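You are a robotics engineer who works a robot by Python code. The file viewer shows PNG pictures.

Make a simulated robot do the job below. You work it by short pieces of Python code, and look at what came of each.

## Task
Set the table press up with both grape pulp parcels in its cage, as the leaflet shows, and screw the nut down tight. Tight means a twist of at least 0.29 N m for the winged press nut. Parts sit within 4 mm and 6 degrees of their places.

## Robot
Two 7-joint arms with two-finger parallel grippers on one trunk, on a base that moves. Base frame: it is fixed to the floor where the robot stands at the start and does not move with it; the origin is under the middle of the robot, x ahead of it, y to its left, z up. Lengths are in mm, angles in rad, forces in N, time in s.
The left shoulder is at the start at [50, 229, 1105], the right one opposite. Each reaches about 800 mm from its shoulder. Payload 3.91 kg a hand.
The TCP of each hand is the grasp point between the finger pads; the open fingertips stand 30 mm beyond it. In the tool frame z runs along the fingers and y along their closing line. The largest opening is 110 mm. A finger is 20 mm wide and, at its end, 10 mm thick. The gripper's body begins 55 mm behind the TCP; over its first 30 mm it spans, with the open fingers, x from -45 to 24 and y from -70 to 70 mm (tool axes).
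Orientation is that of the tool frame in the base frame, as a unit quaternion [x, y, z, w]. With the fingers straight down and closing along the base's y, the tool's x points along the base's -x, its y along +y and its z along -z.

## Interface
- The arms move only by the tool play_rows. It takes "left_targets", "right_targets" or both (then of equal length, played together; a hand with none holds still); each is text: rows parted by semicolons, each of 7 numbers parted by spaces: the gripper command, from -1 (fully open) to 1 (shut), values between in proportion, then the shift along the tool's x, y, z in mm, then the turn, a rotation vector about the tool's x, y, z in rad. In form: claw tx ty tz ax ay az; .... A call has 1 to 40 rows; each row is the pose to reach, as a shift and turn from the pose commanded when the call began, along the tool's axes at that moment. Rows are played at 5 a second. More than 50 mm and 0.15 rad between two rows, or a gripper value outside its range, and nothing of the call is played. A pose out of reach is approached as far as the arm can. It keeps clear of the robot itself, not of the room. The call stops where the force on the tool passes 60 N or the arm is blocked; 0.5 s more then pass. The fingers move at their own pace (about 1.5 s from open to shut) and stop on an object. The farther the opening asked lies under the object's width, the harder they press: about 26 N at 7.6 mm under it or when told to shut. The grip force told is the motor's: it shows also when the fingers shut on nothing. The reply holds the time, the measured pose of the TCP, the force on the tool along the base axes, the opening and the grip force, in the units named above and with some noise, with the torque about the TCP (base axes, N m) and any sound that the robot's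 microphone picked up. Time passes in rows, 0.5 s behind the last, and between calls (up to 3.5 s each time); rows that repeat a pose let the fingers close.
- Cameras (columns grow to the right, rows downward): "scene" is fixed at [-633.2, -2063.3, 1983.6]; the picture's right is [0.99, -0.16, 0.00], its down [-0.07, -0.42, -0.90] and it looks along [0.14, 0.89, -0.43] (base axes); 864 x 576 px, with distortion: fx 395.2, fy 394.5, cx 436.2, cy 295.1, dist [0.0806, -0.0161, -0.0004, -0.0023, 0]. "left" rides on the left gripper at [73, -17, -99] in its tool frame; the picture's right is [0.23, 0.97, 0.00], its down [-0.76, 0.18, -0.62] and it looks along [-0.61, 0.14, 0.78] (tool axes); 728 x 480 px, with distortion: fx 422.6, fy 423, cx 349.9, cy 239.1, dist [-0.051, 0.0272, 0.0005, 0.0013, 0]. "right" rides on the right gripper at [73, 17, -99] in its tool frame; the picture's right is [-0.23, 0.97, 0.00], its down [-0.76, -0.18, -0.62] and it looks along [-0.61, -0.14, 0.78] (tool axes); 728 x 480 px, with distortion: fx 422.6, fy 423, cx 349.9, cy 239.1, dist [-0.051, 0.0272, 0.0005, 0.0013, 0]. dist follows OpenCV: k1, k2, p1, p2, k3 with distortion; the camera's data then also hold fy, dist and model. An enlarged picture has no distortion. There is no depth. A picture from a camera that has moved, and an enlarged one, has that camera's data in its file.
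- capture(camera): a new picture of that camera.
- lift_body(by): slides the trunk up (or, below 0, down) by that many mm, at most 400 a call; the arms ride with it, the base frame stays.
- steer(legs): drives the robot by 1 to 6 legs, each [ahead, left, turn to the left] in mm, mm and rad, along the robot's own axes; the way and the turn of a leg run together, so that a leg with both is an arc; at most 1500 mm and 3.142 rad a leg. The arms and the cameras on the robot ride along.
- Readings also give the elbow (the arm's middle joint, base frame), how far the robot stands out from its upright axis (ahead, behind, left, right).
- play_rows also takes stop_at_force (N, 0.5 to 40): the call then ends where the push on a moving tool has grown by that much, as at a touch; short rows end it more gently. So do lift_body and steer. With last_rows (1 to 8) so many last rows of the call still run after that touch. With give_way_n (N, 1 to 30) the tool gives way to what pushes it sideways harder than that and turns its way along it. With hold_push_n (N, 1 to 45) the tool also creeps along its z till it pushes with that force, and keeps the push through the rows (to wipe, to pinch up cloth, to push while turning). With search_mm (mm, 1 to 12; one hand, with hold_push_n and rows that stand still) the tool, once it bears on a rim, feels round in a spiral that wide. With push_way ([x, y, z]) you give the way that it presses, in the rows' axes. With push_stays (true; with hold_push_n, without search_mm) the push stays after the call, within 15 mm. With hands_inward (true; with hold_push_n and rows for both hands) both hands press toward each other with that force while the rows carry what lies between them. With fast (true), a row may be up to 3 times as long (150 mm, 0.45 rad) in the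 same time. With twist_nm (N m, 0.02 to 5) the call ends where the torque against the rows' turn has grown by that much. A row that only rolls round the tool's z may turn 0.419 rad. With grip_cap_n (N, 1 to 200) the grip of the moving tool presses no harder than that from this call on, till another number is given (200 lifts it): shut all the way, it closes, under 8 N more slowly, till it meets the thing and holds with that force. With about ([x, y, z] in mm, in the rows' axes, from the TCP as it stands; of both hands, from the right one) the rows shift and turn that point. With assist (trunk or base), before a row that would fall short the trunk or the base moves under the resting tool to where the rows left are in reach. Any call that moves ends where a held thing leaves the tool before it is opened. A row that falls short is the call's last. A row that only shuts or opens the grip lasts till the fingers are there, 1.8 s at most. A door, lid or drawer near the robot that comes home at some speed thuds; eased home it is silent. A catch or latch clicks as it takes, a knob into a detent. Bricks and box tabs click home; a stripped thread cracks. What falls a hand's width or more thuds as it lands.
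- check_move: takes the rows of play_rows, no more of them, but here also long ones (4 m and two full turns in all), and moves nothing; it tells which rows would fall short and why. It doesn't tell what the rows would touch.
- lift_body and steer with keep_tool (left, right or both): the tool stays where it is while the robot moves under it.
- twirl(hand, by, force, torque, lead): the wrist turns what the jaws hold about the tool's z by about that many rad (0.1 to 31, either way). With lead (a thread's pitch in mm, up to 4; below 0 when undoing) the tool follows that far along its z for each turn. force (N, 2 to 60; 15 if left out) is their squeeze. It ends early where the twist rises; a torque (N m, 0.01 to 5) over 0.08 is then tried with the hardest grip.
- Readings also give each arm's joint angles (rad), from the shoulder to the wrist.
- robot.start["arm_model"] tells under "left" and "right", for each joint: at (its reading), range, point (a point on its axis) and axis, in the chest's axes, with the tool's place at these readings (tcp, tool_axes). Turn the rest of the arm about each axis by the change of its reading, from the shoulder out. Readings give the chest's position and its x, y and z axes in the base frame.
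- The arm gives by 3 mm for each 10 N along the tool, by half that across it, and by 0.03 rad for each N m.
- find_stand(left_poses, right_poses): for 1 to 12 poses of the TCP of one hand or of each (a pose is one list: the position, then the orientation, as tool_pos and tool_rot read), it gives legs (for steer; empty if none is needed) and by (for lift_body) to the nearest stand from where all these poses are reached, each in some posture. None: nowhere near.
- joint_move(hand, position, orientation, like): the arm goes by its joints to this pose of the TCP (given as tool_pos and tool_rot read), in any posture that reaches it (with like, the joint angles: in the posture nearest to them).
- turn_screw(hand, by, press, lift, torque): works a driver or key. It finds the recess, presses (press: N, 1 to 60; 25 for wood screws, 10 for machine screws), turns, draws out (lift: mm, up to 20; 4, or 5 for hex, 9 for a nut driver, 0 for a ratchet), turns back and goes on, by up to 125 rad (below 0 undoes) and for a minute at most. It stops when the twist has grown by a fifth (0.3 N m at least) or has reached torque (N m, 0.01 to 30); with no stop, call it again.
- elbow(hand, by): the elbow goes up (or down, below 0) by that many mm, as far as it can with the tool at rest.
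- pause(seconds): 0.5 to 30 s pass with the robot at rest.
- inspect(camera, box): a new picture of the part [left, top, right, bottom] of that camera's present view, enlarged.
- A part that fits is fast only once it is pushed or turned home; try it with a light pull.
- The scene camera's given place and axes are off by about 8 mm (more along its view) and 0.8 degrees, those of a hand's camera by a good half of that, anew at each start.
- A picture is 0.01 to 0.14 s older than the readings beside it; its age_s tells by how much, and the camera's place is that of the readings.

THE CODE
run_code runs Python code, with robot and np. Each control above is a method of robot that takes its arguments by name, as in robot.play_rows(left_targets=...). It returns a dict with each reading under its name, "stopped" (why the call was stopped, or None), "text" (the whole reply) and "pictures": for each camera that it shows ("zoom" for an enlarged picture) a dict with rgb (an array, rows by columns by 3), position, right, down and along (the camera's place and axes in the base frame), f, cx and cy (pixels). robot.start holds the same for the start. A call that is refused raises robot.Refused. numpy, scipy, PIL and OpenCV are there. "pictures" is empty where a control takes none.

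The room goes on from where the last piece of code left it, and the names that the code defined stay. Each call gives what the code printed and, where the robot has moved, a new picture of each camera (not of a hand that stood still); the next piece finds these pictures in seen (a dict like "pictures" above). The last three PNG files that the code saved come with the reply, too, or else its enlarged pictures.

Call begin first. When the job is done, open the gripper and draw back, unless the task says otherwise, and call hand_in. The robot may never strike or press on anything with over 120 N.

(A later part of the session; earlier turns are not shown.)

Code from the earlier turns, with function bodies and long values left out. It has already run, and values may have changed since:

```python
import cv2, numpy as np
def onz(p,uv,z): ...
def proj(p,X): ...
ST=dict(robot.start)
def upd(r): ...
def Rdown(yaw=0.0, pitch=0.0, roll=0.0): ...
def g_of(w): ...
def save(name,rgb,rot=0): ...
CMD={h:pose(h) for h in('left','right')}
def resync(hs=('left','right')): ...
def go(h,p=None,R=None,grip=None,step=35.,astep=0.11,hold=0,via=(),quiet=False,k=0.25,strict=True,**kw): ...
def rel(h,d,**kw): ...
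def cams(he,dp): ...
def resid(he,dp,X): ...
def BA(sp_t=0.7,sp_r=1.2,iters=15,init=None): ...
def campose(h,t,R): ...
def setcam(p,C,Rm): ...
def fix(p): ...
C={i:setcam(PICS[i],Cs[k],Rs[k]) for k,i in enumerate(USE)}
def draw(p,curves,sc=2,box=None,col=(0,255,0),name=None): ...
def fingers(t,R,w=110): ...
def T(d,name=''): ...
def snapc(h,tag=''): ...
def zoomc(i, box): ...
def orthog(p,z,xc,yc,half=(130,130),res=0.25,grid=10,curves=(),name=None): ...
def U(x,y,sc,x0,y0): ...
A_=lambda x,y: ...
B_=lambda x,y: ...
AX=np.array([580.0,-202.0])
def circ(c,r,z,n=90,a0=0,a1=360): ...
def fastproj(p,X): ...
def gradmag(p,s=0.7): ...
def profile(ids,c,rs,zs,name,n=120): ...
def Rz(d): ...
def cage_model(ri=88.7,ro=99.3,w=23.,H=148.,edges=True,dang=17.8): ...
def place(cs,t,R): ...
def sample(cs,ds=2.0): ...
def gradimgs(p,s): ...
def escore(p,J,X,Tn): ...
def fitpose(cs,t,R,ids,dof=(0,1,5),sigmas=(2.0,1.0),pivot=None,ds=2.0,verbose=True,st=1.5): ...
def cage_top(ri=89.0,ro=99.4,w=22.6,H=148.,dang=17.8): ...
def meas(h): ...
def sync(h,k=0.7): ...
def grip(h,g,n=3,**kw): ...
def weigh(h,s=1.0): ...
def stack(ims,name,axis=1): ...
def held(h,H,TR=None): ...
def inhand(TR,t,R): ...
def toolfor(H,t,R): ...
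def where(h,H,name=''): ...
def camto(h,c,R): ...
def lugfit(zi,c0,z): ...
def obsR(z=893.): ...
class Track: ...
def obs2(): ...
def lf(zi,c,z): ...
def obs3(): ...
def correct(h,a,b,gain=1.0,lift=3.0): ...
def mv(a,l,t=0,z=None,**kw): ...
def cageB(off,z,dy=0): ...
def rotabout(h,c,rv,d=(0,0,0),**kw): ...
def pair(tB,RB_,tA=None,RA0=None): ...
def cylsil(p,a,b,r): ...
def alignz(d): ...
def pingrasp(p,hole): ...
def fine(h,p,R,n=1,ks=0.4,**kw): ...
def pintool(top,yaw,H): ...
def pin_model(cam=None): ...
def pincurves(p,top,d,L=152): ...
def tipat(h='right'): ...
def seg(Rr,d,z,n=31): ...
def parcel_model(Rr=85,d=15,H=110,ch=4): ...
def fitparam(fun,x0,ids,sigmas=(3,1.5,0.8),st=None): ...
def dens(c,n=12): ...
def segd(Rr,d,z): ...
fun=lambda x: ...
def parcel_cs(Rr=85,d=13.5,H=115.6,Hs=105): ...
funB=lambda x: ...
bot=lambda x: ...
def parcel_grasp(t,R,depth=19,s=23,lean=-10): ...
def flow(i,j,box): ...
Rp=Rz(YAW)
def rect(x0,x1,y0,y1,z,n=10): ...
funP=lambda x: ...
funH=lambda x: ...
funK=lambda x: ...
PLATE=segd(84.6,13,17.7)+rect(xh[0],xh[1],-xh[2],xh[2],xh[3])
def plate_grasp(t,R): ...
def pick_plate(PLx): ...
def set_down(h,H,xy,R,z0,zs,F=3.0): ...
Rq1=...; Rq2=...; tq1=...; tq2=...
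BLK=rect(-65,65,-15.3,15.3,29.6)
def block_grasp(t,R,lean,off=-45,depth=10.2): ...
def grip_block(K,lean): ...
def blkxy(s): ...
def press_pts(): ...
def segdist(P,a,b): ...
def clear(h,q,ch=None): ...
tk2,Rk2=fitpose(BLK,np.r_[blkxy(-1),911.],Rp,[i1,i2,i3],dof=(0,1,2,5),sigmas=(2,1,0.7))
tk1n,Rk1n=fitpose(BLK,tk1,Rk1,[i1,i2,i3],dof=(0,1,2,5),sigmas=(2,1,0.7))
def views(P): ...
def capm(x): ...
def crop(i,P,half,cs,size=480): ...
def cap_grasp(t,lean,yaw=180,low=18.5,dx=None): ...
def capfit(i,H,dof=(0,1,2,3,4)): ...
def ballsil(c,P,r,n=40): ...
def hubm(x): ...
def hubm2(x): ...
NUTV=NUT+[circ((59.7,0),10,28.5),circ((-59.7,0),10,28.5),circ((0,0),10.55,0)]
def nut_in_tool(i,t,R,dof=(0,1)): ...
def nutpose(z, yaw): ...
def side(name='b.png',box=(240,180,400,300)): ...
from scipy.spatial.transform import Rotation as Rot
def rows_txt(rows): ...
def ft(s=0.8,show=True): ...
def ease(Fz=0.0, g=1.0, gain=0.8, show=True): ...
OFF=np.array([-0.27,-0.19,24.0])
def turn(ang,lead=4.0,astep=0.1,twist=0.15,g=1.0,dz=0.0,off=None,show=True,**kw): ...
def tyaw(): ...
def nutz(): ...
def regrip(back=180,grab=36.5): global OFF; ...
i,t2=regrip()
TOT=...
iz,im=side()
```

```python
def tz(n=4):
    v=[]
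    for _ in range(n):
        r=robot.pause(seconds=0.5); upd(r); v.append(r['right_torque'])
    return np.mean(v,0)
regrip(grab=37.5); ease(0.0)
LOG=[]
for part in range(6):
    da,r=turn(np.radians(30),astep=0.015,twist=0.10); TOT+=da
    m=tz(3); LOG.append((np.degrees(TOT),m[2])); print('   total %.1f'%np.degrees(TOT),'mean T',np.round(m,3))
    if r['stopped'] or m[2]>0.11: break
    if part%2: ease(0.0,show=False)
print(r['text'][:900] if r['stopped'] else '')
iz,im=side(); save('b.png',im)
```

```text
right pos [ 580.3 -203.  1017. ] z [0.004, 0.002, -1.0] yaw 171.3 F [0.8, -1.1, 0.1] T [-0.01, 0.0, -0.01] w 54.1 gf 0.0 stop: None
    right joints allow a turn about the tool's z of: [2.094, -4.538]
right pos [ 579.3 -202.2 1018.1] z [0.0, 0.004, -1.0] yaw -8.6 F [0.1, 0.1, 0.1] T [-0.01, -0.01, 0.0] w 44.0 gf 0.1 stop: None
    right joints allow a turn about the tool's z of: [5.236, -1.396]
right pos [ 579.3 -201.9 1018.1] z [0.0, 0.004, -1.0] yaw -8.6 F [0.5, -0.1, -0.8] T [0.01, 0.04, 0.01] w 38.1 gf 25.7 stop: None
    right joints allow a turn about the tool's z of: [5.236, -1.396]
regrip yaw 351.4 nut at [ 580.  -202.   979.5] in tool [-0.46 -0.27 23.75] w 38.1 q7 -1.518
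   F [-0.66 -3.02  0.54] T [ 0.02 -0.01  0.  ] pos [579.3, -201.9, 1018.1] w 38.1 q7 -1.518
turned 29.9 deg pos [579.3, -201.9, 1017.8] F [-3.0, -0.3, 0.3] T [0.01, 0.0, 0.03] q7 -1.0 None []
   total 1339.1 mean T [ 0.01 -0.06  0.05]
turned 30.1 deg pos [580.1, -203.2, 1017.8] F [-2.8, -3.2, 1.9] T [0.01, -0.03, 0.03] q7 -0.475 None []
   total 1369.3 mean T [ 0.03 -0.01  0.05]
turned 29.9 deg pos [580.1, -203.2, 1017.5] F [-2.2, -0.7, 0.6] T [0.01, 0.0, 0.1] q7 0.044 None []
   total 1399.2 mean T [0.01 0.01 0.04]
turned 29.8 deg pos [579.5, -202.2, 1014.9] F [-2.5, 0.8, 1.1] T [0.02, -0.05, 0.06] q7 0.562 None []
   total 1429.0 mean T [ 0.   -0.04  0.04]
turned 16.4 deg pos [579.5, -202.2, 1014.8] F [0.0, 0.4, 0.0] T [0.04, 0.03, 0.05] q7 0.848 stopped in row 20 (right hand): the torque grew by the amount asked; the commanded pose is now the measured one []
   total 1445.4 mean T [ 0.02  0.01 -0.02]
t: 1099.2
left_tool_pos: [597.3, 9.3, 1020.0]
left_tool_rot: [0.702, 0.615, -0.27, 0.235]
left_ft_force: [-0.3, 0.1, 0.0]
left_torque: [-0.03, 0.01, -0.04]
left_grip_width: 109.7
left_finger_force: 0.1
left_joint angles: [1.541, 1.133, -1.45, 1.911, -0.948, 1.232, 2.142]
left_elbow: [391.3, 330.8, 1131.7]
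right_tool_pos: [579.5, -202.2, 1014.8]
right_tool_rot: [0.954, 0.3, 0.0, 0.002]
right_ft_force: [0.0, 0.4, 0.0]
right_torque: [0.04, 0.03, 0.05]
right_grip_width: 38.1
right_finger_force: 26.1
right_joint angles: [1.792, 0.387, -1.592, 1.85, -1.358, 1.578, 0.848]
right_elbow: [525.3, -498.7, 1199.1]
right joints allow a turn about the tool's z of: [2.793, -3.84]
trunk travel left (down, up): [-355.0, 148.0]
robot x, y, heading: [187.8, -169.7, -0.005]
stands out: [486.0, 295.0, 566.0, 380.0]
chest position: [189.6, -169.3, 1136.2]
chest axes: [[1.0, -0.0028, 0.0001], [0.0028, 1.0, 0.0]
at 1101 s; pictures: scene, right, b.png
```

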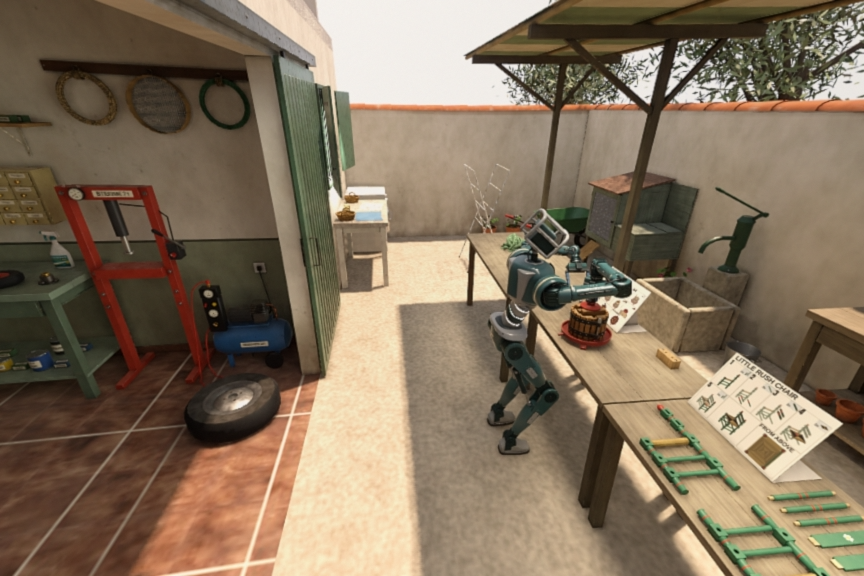

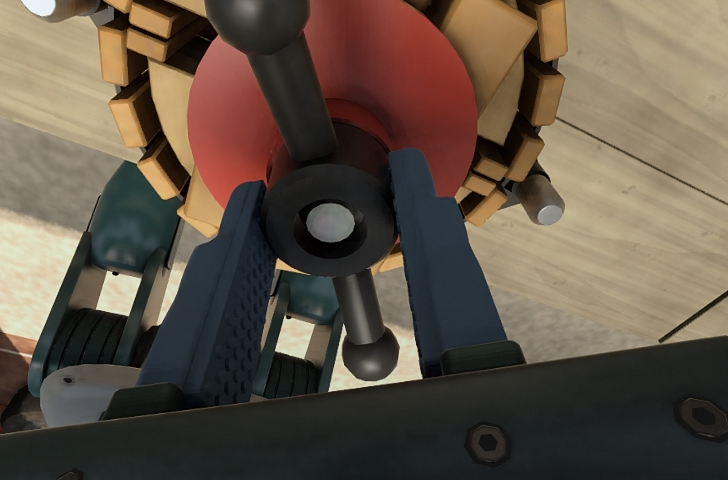

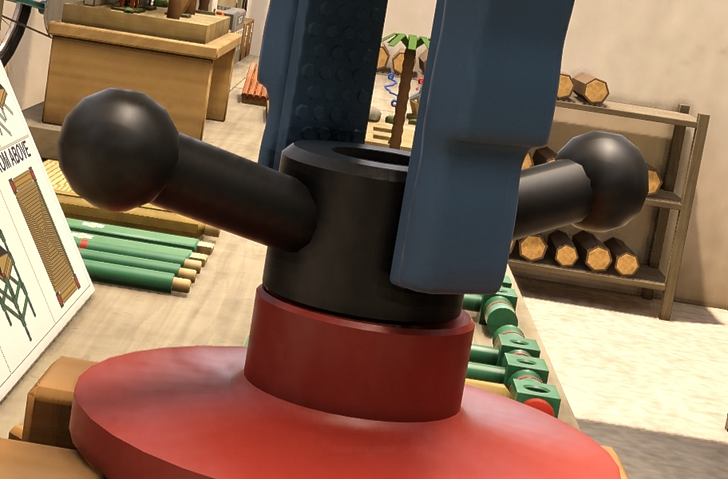

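```python
def creep(deg,target,nmax=10,n=3):
    global TOT
    for k_ in range(nmax):
        da,r=turn(np.radians(deg),astep=0.006,twist=None,show=False); TOT+=da
        m=tz(n); LOG.append((np.degrees(TOT),m[2]))
        ex_=[l for l in r['text'].split('\n') if not l.startswith(('t:','left','right','trunk','robot','stands','chest'))]
        print('   total %.2f'%np.degrees(TOT),'yaw %.2f'%tyaw(),'mean T',np.round(m,3),'F',np.round(ST['right_mean force'],1),ex_)
        if m[2]>=target: return True
    return False
creep(0.5,0.25,8)
```

```text
total 1445.68 yaw 214.66 mean T [-0.   -0.05  0.12] F [-1.   0.2  0.2] []
   total 1446.04 yaw 214.30 mean T [-0.03 -0.03  0.11] F [-0.4 -0.3 -0.3] []
   total 1446.51 yaw 213.72 mean T [ 0.01 -0.01  0.15] F [-0.1  0.2  0.1] []
   total 1446.87 yaw 213.35 mean T [-0.03 -0.01  0.15] F [-0.2  2.9 -0.1] []
   total 1447.46 yaw 212.77 mean T [-0.01 -0.02  0.13] F [-2.2  2.4  0.1] []
   total 1447.96 yaw 212.27 mean T [-0.01  0.    0.15] F [-1.8  0.1 -3.4] []
   total 1448.18 yaw 211.80 mean T [-0.03 -0.04  0.16] F [-3.2  2.8 -3.4] []
   total 1448.87 yaw 211.10 mean T [-0.02 -0.01  0.16] F [-0.5  2.6 -1.7] []
at 1119 s; pictures: scene, right
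```

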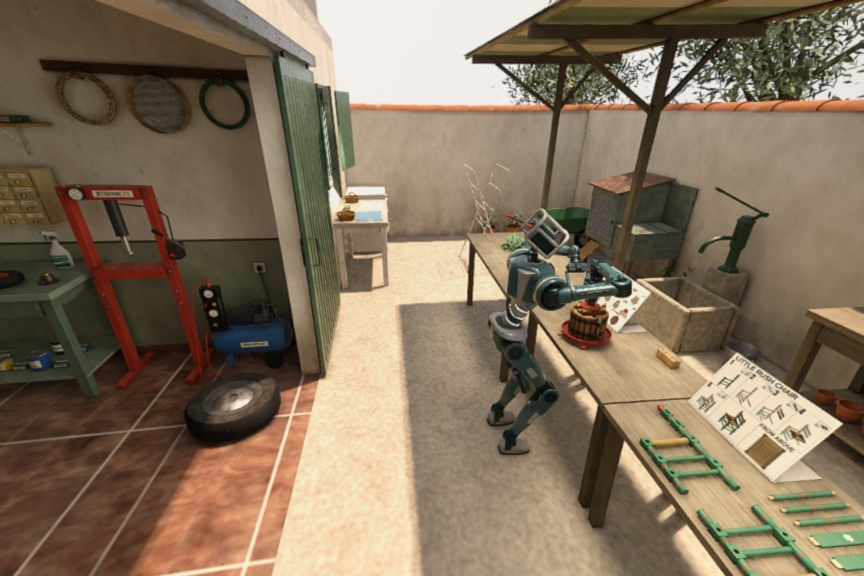

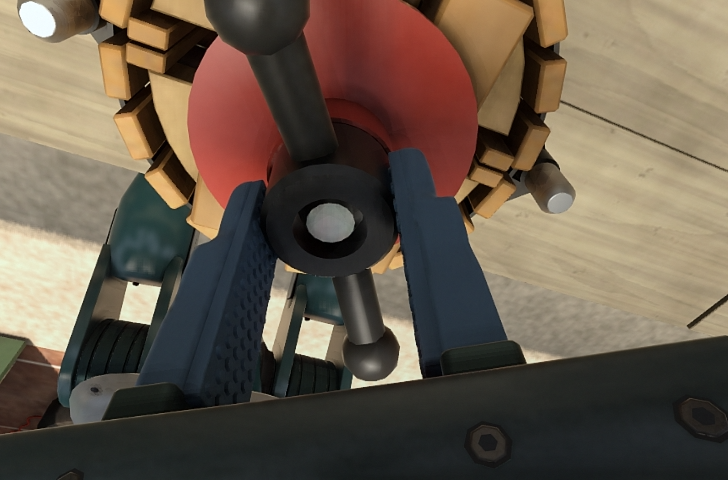

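```python
ease(0.0,show=False)
creep(2.0,0.42,14)
iR=snapc('right')
iz,im=side(); save('b.png',im)
```

```text
total 1450.40 yaw 209.32 mean T [-0.02 -0.01  0.16] F [ 0.2 -0.4  0.2] []
   total 1452.32 yaw 207.29 mean T [-0.02 -0.01  0.17] F [-0.3 -0.5  0.3] []
   total 1454.18 yaw 205.29 mean T [ 0.04 -0.01  0.23] F [-0.9 -2.7  0.3] []
   total 1455.93 yaw 203.43 mean T [-0.    0.03  0.24] F [-1.1 -2.9  0.1] []
   total 1458.16 yaw 201.09 mean T [-0.   -0.01  0.29] F [-0.3  0.2 -0.3] []
   total 1459.80 yaw 199.34 mean T [0.01 0.   0.29] F [-0.2  0.1 -0.3] []
   total 1461.53 yaw 197.36 mean T [ 0.05 -0.02  0.32] F [-0.2 -2.9 -0.2] []
   total 1463.15 yaw 195.63 mean T [ 0.03 -0.01  0.33] F [-0.9 -2.6  0. ] []
   total 1464.89 yaw 193.67 mean T [0.04 0.24 0.36] F [-2.9  0.2 -0.2] []
   total 1467.08 yaw 191.36 mean T [ 0.02 -0.    0.43] F [-0.2 -0.5 -0.1] []
at 1152 s; pictures: scene, right, b.png
```

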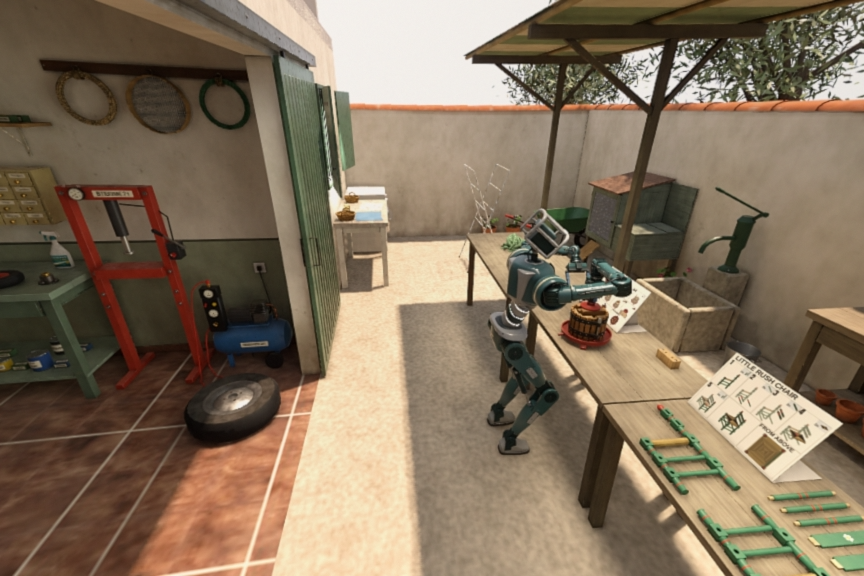

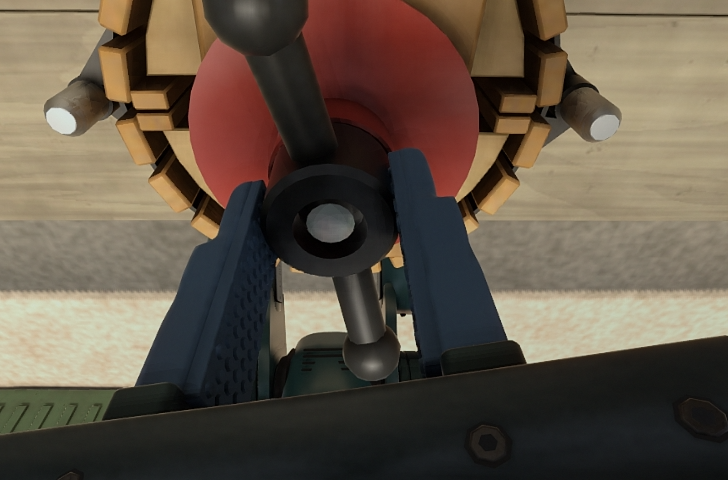

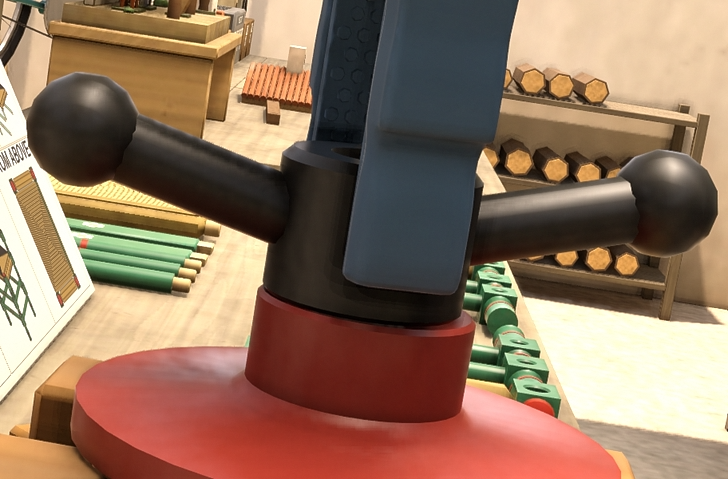

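```python
m=tz(12); print(np.round(m,3),tyaw())
if m[2]<0.415:
    creep(2.0,0.42,2,n=8)
m=tz(12); print(np.round(m,3),tyaw())
iR2=snapc('right'); yaw_tight=tyaw()
```

```text
[-0.02 -0.    0.26] 191.02150365637218
   total 1468.34 yaw 189.40 mean T [-0.01 -0.    0.39] F [-0.1  0.2 -0. ] []
   total 1470.06 yaw 187.22 mean T [0.05 0.27 0.43] F [-2.5  0.3  0.2] []
[0.02 0.24 0.31] 187.1095286060466
at 1175 s; pictures: scene, right
```

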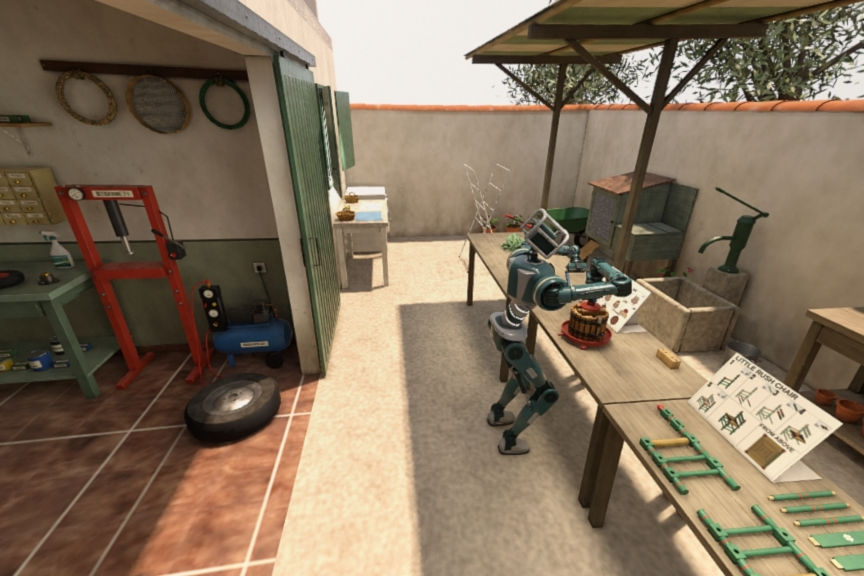

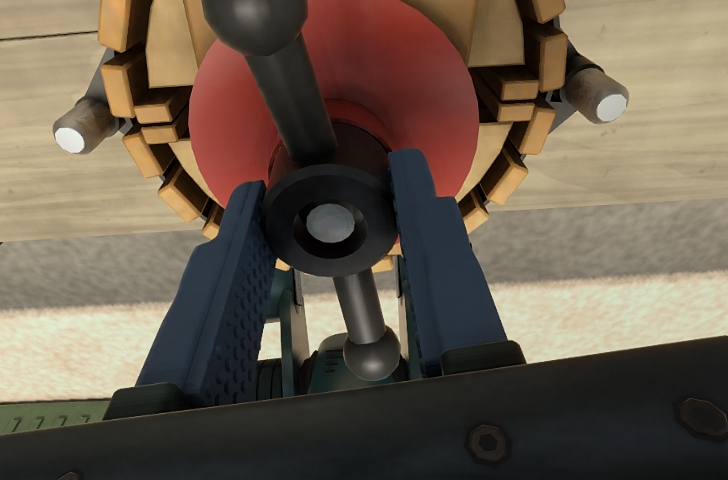

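```python
iz0,im0=side()
ya=tyaw(); resync(('right',))
grip('right',g_of(56),4)
iR3=snapc('right')
go('right',np.r_[AX,1062.],Rdown(ya,0),step=8,stop_at_force=5)
go('right',np.r_[AX[0]-10,AX[1],1095.],Rdown(180,-25),step=15,grip=-1)
upd(robot.pause(seconds=10))
iT=snapc('right')
iz1,im1=side()
save('b.png',np.hstack([im0,im1]))
```

```text
right pos [ 580.5 -201.9 1013.9] z [-0.002, -0.004, -1.0] yaw -172.9 F [0.0, -0.3, -0.1] T [-0.01, 0.03, 0.0] w 55.8 gf 0.0 stop: None
    right joints allow a turn about the tool's z of: [2.269, -4.363]
right pos [ 580.3 -201.2 1062.8] z [-0.002, -0.004, -1.0] yaw -172.9 F [-1.5, -0.8, -0.3] T [0.01, -0.02, -0.04] w 55.8 gf 0.1 stop: None
    right joints allow a turn about the tool's z of: [2.443, -4.363]
right pos [ 569.9 -203.1 1094.5] z [0.427, 0.002, -0.904] yaw 179.6 F [-0.5, -1.1, 0.8] T [-0.01, -0.01, -0.03] w 110.0 gf 0.0 stop: None
    right joints allow a turn about the tool's z of: [1.396, -4.538]
at 1191 s; pictures: scene, right, b.png
```

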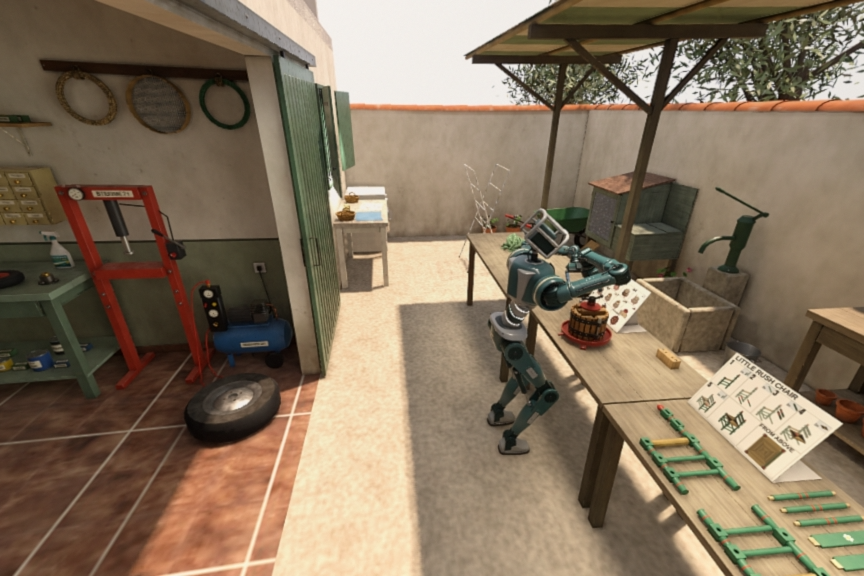

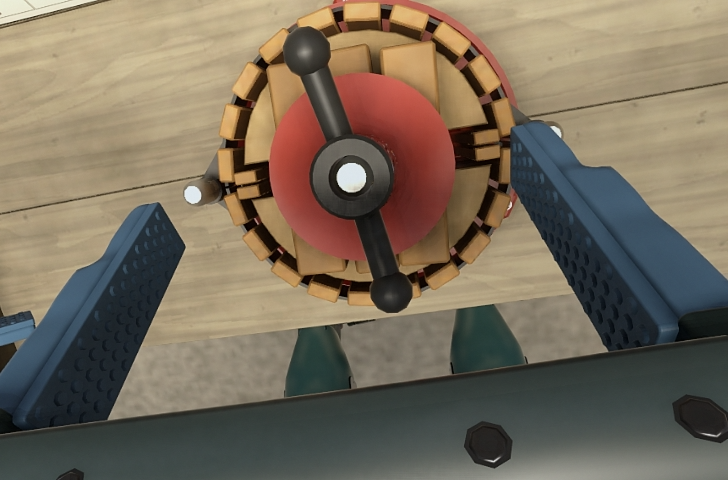

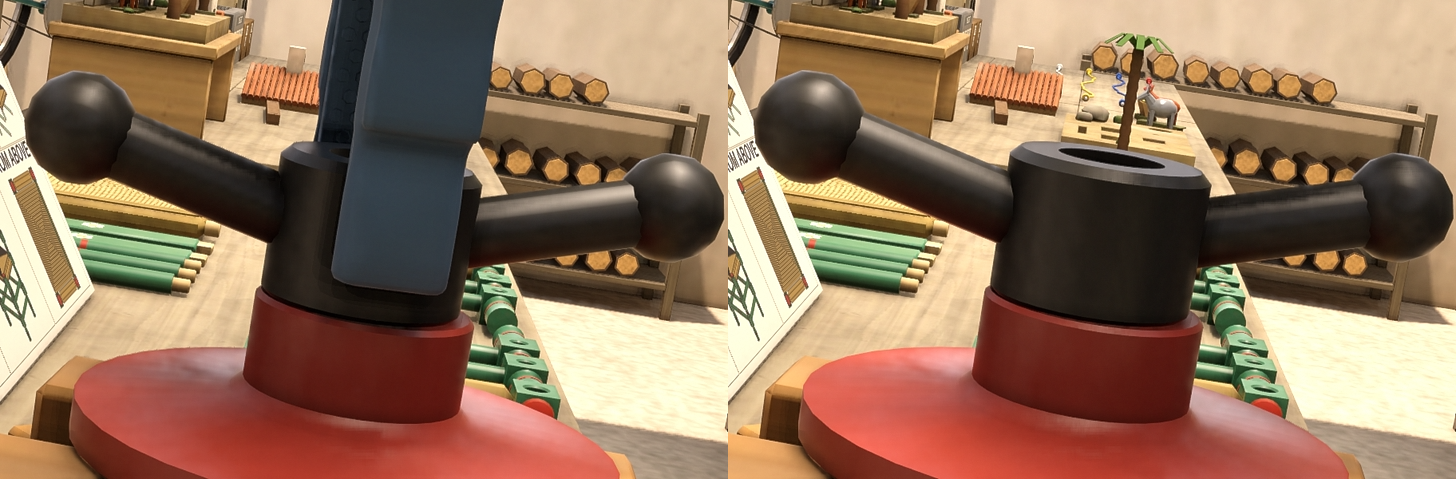

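```python
zb=978+28.5
b1=onz(C[iT],(307,52),zb); b2=onz(C[iT],(390.5,292),zb)
print('wing yaw',np.degrees(np.arctan2(b1[1]-b2[1],b1[0]-b2[0])),'held at',yaw_tight-180,'mid',(b1+b2)/2)
go('right',np.array([600,-215,1095.]),Rdown(180,-5),step=15)
iU=snapc('right')
go('right',np.array([570,-240,1095.]),Rdown(250,-5),step=15)
iV=snapc('right')
ids=[iT,iU,iV]
fits=[]
for nm,M,t_,R_,dof in (('block L',BLK,tk1n,Rk1n,(0,1,5)),('block R',BLK,tk2,Rk2,(0,1,5)),('plate rear',PLATE,tq1,Rq1,(0,1,5)),('plate front',PLATE,tq2,Rq2,(0,1,5)),('cap',[circ((0,0),55,8)],np.r_[AX,944.],Rz(0),(0,1))):
    t3,R3=fitpose(M,t_,R_,ids,dof=dof,sigmas=(1.5,0.7),verbose=False); fits+=place(M,t3,R3)
    print(nm,np.round(Rp.inv().apply(t3-np.r_[AX,0]),1),np.round((Rp.inv()*R3).as_rotvec(degrees=True),1))
stack([crop(i,[580,-202,930],125,fits,700) for i in (iT,iV)],'a.png')
```

```text
wing yaw 7.130376449847792 held at 7.109528606046609 mid [ 579.99 -202.5  1006.5 ]
right pos [ 599.6 -214.6 1096.4] z [0.09, -0.0, -0.996] yaw 179.8 F [-0.1, 0.7, 0.6] T [-0.06, -0.01, -0.02] w 110.0 gf 0.1 stop: None
    right joints allow a turn about the tool's z of: [2.269, -4.363]
right pos [ 569.4 -239.5 1094.4] z [0.03, 0.082, -0.996] yaw -110.0 F [0.0, -0.7, 0.1] T [-0.02, -0.01, 0.0] w 110.0 gf 0.0 stop: None
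    right joints allow a turn about the tool's z of: [3.491, -3.142]
block L [  2.1  33.6 913.4] [ 0.   0.  -2.4]
block R [ -1.  -31.8 913.9] [ 0.  0. -1.]
plate rear [  0.8  -0.1 894.1] [ 0.   0.  -0.6]
plate front [  0.6  -0.1 894.1] [  0.    0.  178.8]
cap [ -1.1   0.1 944. ] [0.  0.  2.1]
at 1195 s; pictures: scene, right, a.png
```

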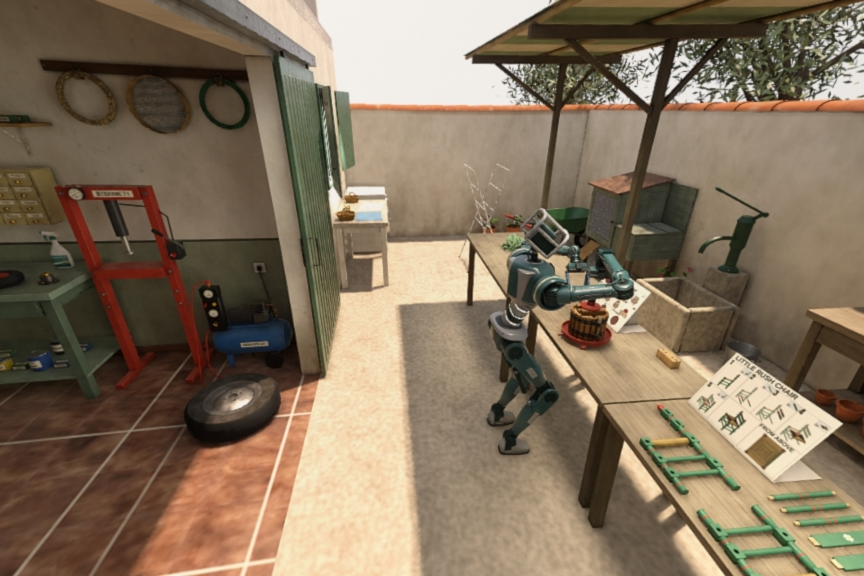

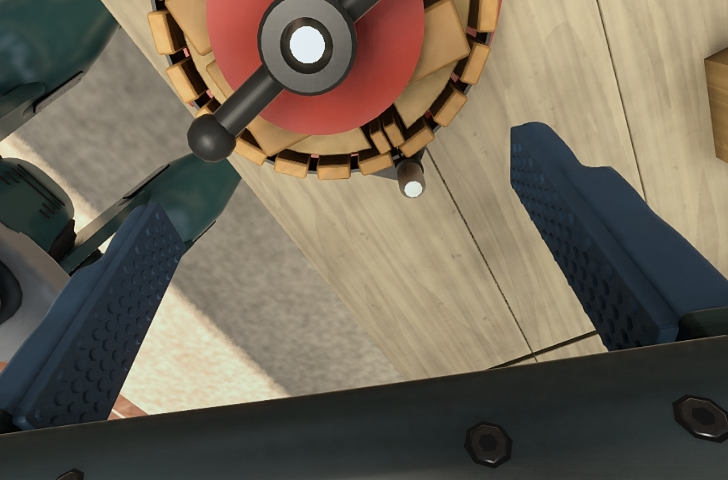

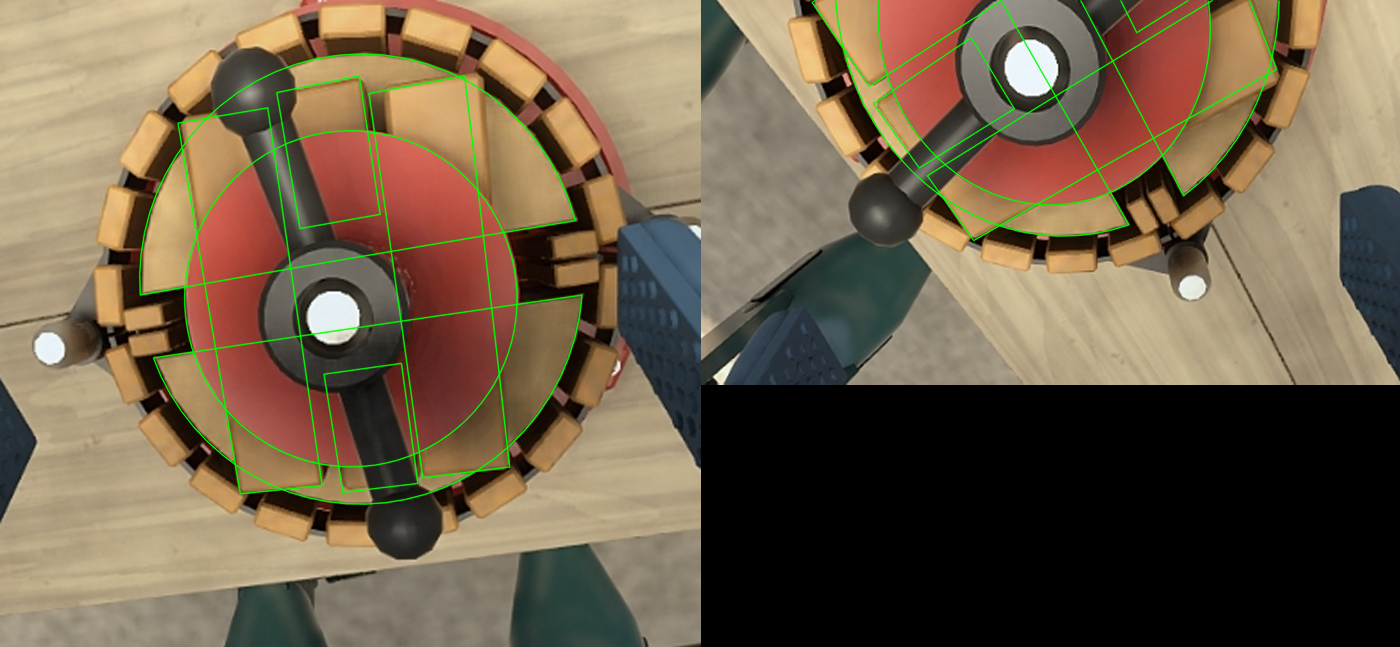

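```python
R_=Rdown(180,-27)
pc=camto('right',np.array([580,-202,1200.]),R_) if False else None
# camera straight over the spindle
off=R_.apply([73,17,-99.]); p=np.array([580,-202,1215.])-off; print(p)
go('right',np.array([570,-200,1100.]),Rdown(180,-10),step=15,quiet=True)
go('right',p,R_,step=15)
iW=snapc('right')
uv=np.ravel(proj(C[iW],np.array([[580,-202,943.]]))); print(uv)
iWz=zoomc(iW,[int(uv[0]-200),max(0,int(uv[1]-135)),int(uv[0]+200),int(uv[1]+135)])
def vis(M,t,R):
    out=[]
    for c in M:
        w=R.apply(c)+t
        keep=np.hypot(w[:,0]-AX[0],w[:,1]-AX[1])>60
        d=Rz(-7.1).apply(w-np.r_[AX,0]); keep&=np.abs(d[:,1])>15
        idx=np.where(keep)[0]
        for seg in np.split(idx,np.where(np.diff(idx)>1)[0]+1):
            if len(seg)>=2: out.append(c[seg])
    return out
def dens(M,ds=1.5):
    out=[]
    for c in M:
        s=np.r_[0,np.cumsum(np.linalg.norm(np.diff(c,axis=0),axis=1))]; u=np.arange(0,s[-1],ds)
        out.append(np.c_[[np.interp(u,s,c[:,k]) for k in range(3)]].T)
    return out
BD=dens(BLK); fits=[]; FB={}
for nm,s in (('block L',1),('block R',-1)):
    R0=Rp*Rz(-3); t0=np.r_[AX,913.5]+R0.apply([0,34*s,0])
    M=vis(BD,t0,R0)
    t3,R3=fitpose(M,t0,R0,[iW,iWz,iT],dof=(0,1,5),sigmas=(2.5,1.5,0.7),verbose=False); fits+=place(BLK,t3,R3); FB[s]=(t3,R3)
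    print(nm,np.round(Rp.inv().apply(t3-np.r_[AX,0]),1),np.round((Rp.inv()*R3).as_rotvec(degrees=True),1))
stack([draw(C[iWz],fits,2)],'a.png')
```

```text
[ 559.9  -185.   1093.65]
right pos [ 562.2 -186.  1095. ] z [0.457, -0.002, -0.89] yaw 179.9 F [-0.1, -0.6, 0.1] T [0.03, 0.01, -0.01] w 110.0 gf 0.1 stop: None
    right joints allow a turn about the tool's z of: [1.222, -4.712]
[384.91 159.11]
block L [  2.5  32.9 913.5] [ 0.   0.  -2.8]
block R [ -0.9 -34.6 913.5] [ 0.   0.  -2.6]
at 1199 s; pictures: scene, right, a.png
```

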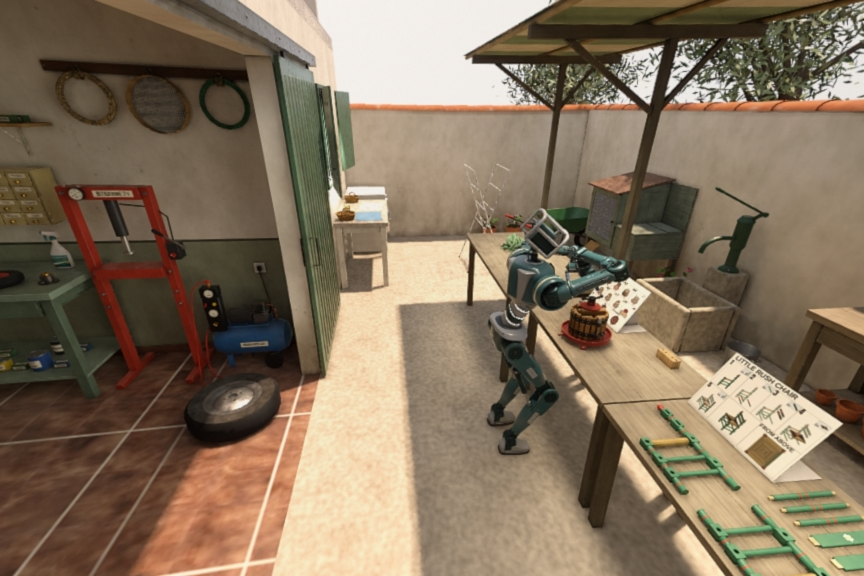

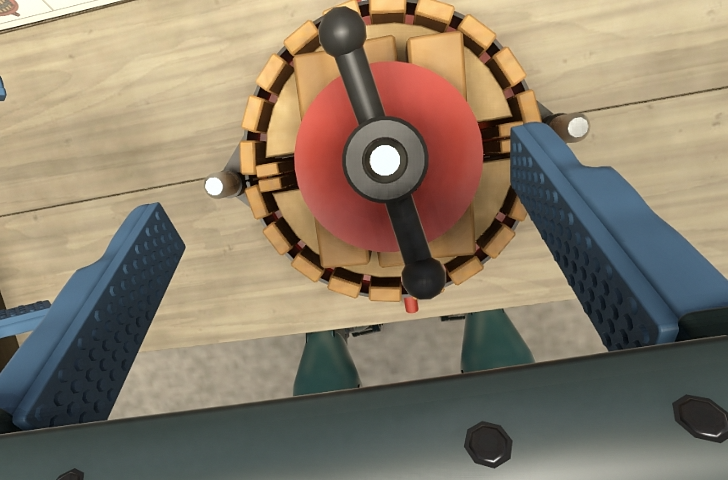

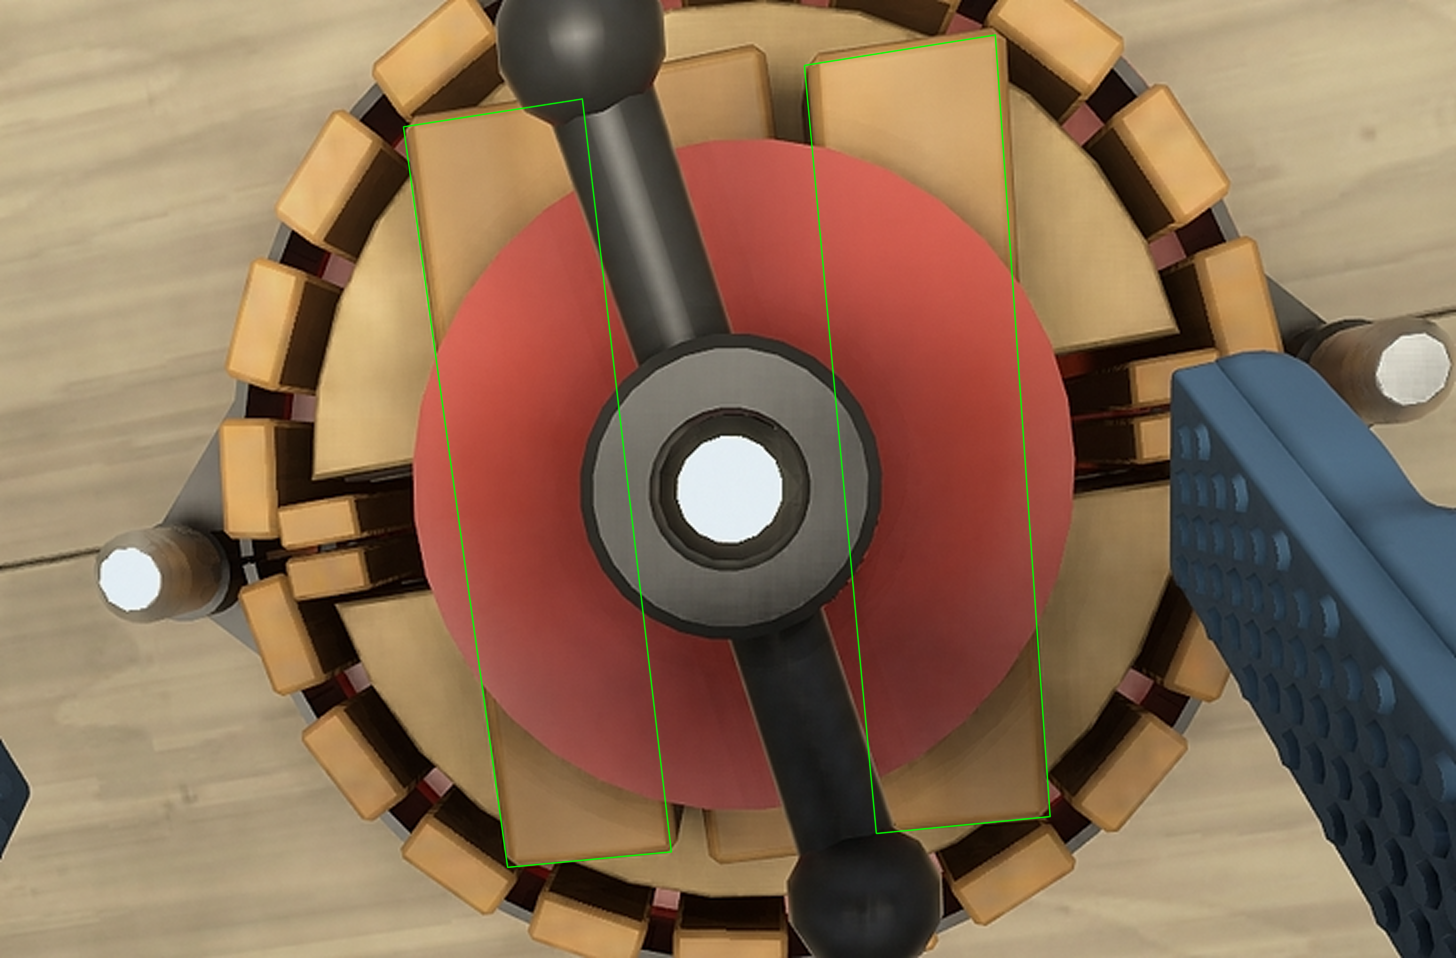

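```python
print('pins',onz(C[iW],(213.5,185.5),932),onz(C[iW],(578,126),932),'spindle',onz(C[iW],(385.5,160),1003.3))
iLf=snapc('left')
print('left pin top',T({iLf:tuple(np.ravel(proj(C[iLf],np.array([[584,-85,932.]])))),iW:(213.5,185.5)}) if False else '')
stack([draw(C[iLf],[circ((584,-85),5,932),circ(AX,55,952),circ(AX,102,919)],2,(180,0,500,300))],'a.png')
go('left',np.array([560,130,1100.]),Rdown(230,0),step=25)
go('right',np.array([560,-400,1120.]),Rdown(180,-10),step=25)
mv(-180,0,0)
go('right',np.array([430,-380,1080.]),Rdown(180,-45),step=25)
```

```text
pins [586.5  -86.91 932.  ] [ 575.82 -319.36  932.  ] spindle [ 580.48 -203.28 1003.3 ]
left pin top 
left pos [ 557.4  128.7 1101. ] z [0.0, 0.0, -1.0] yaw -129.7 F [0.4, 0.1, -0.2] T [-0.03, 0.0, -0.01] w 109.7 gf 0.1 stop: None
    left joints allow a turn about the tool's z of: [4.712, -1.222]
right pos [ 559.3 -397.7 1121.4] z [0.175, 0.004, -0.985] yaw -180.0 F [1.4, 0.0, -0.4] T [-0.02, 0.03, 0.01] w 110.0 gf 0.1 stop: None
    right joints allow a turn about the tool's z of: [1.92, -4.189]
dt 1.80 [8.4, -168.9, -0.001] [8.5, -168.1, 1135.7] [450.0, 295.0, 572.0, 545.0] None
left pos [ 375.   130.8 1100.9] z [-0.003, -0.004, -1.0] yaw -129.3 F [0.3, -0.4, -0.7] T [0.01, -0.01, -0.02] w 109.7 gf 0.0 stop: None
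right pos [ 381.2 -396.3 1121.4] z [0.177, 0.002, -0.984] yaw -179.9 F [0.2, 0.1, 0.4] T [-0.04, 0.02, -0.01] w 110.0 gf 0.1 stop: None
right pos [ 428.6 -380.6 1077.3] z [0.706, -0.002, -0.708] yaw 179.8 F [1.3, 0.0, -0.3] T [0.03, 0.01, -0.03] w 110.0 gf 0.1 stop: None
    right joints allow a turn about the tool's z of: [1.745, -4.538]
at 1207 s; pictures: scene, right, left, a.png
```

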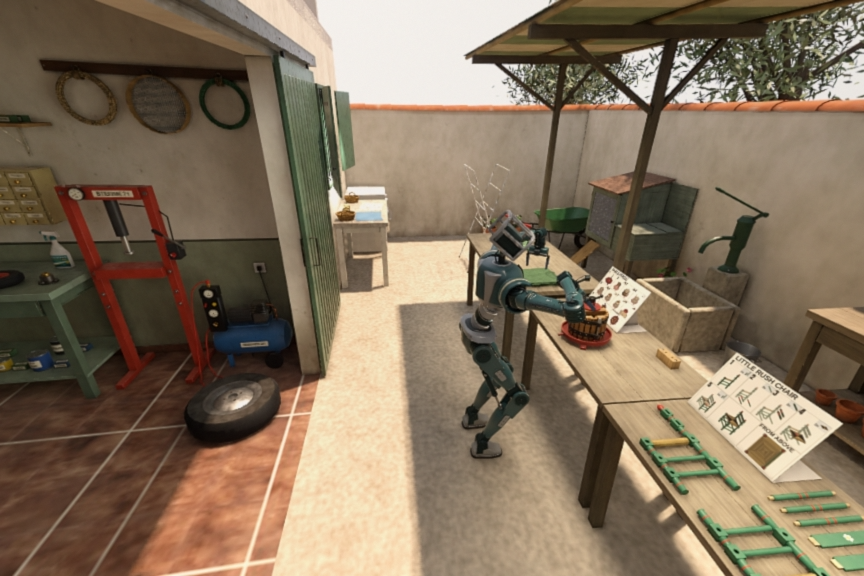

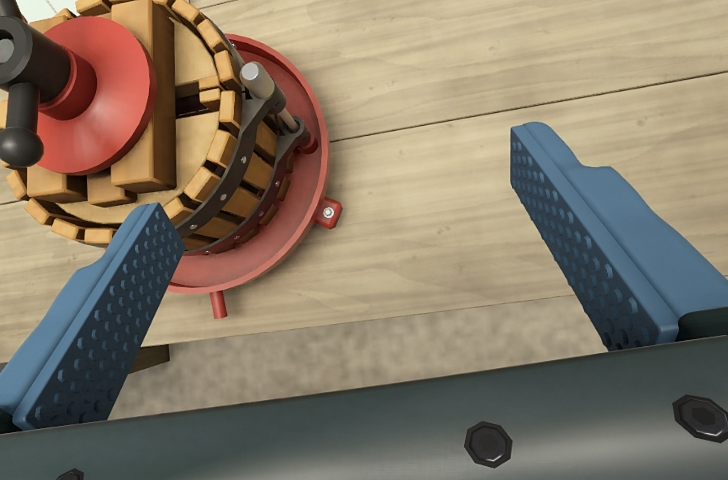

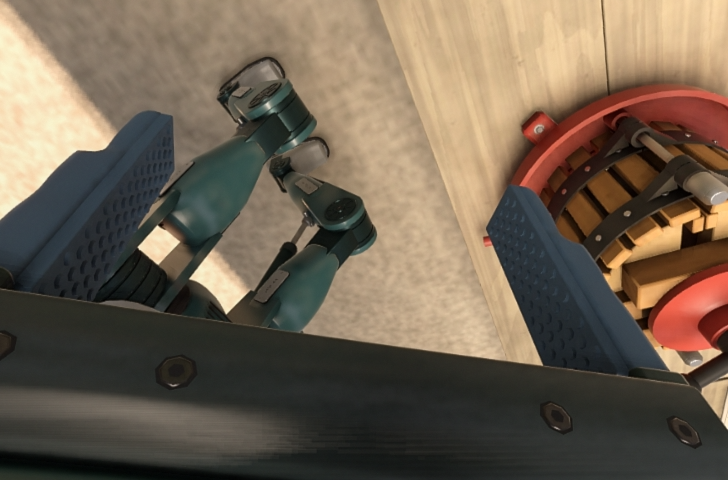

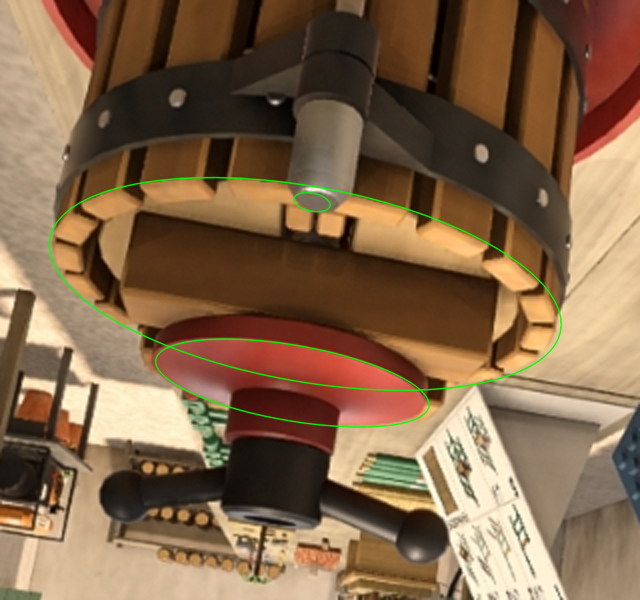

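Request:
hand_in()

```text
Handed in.
```

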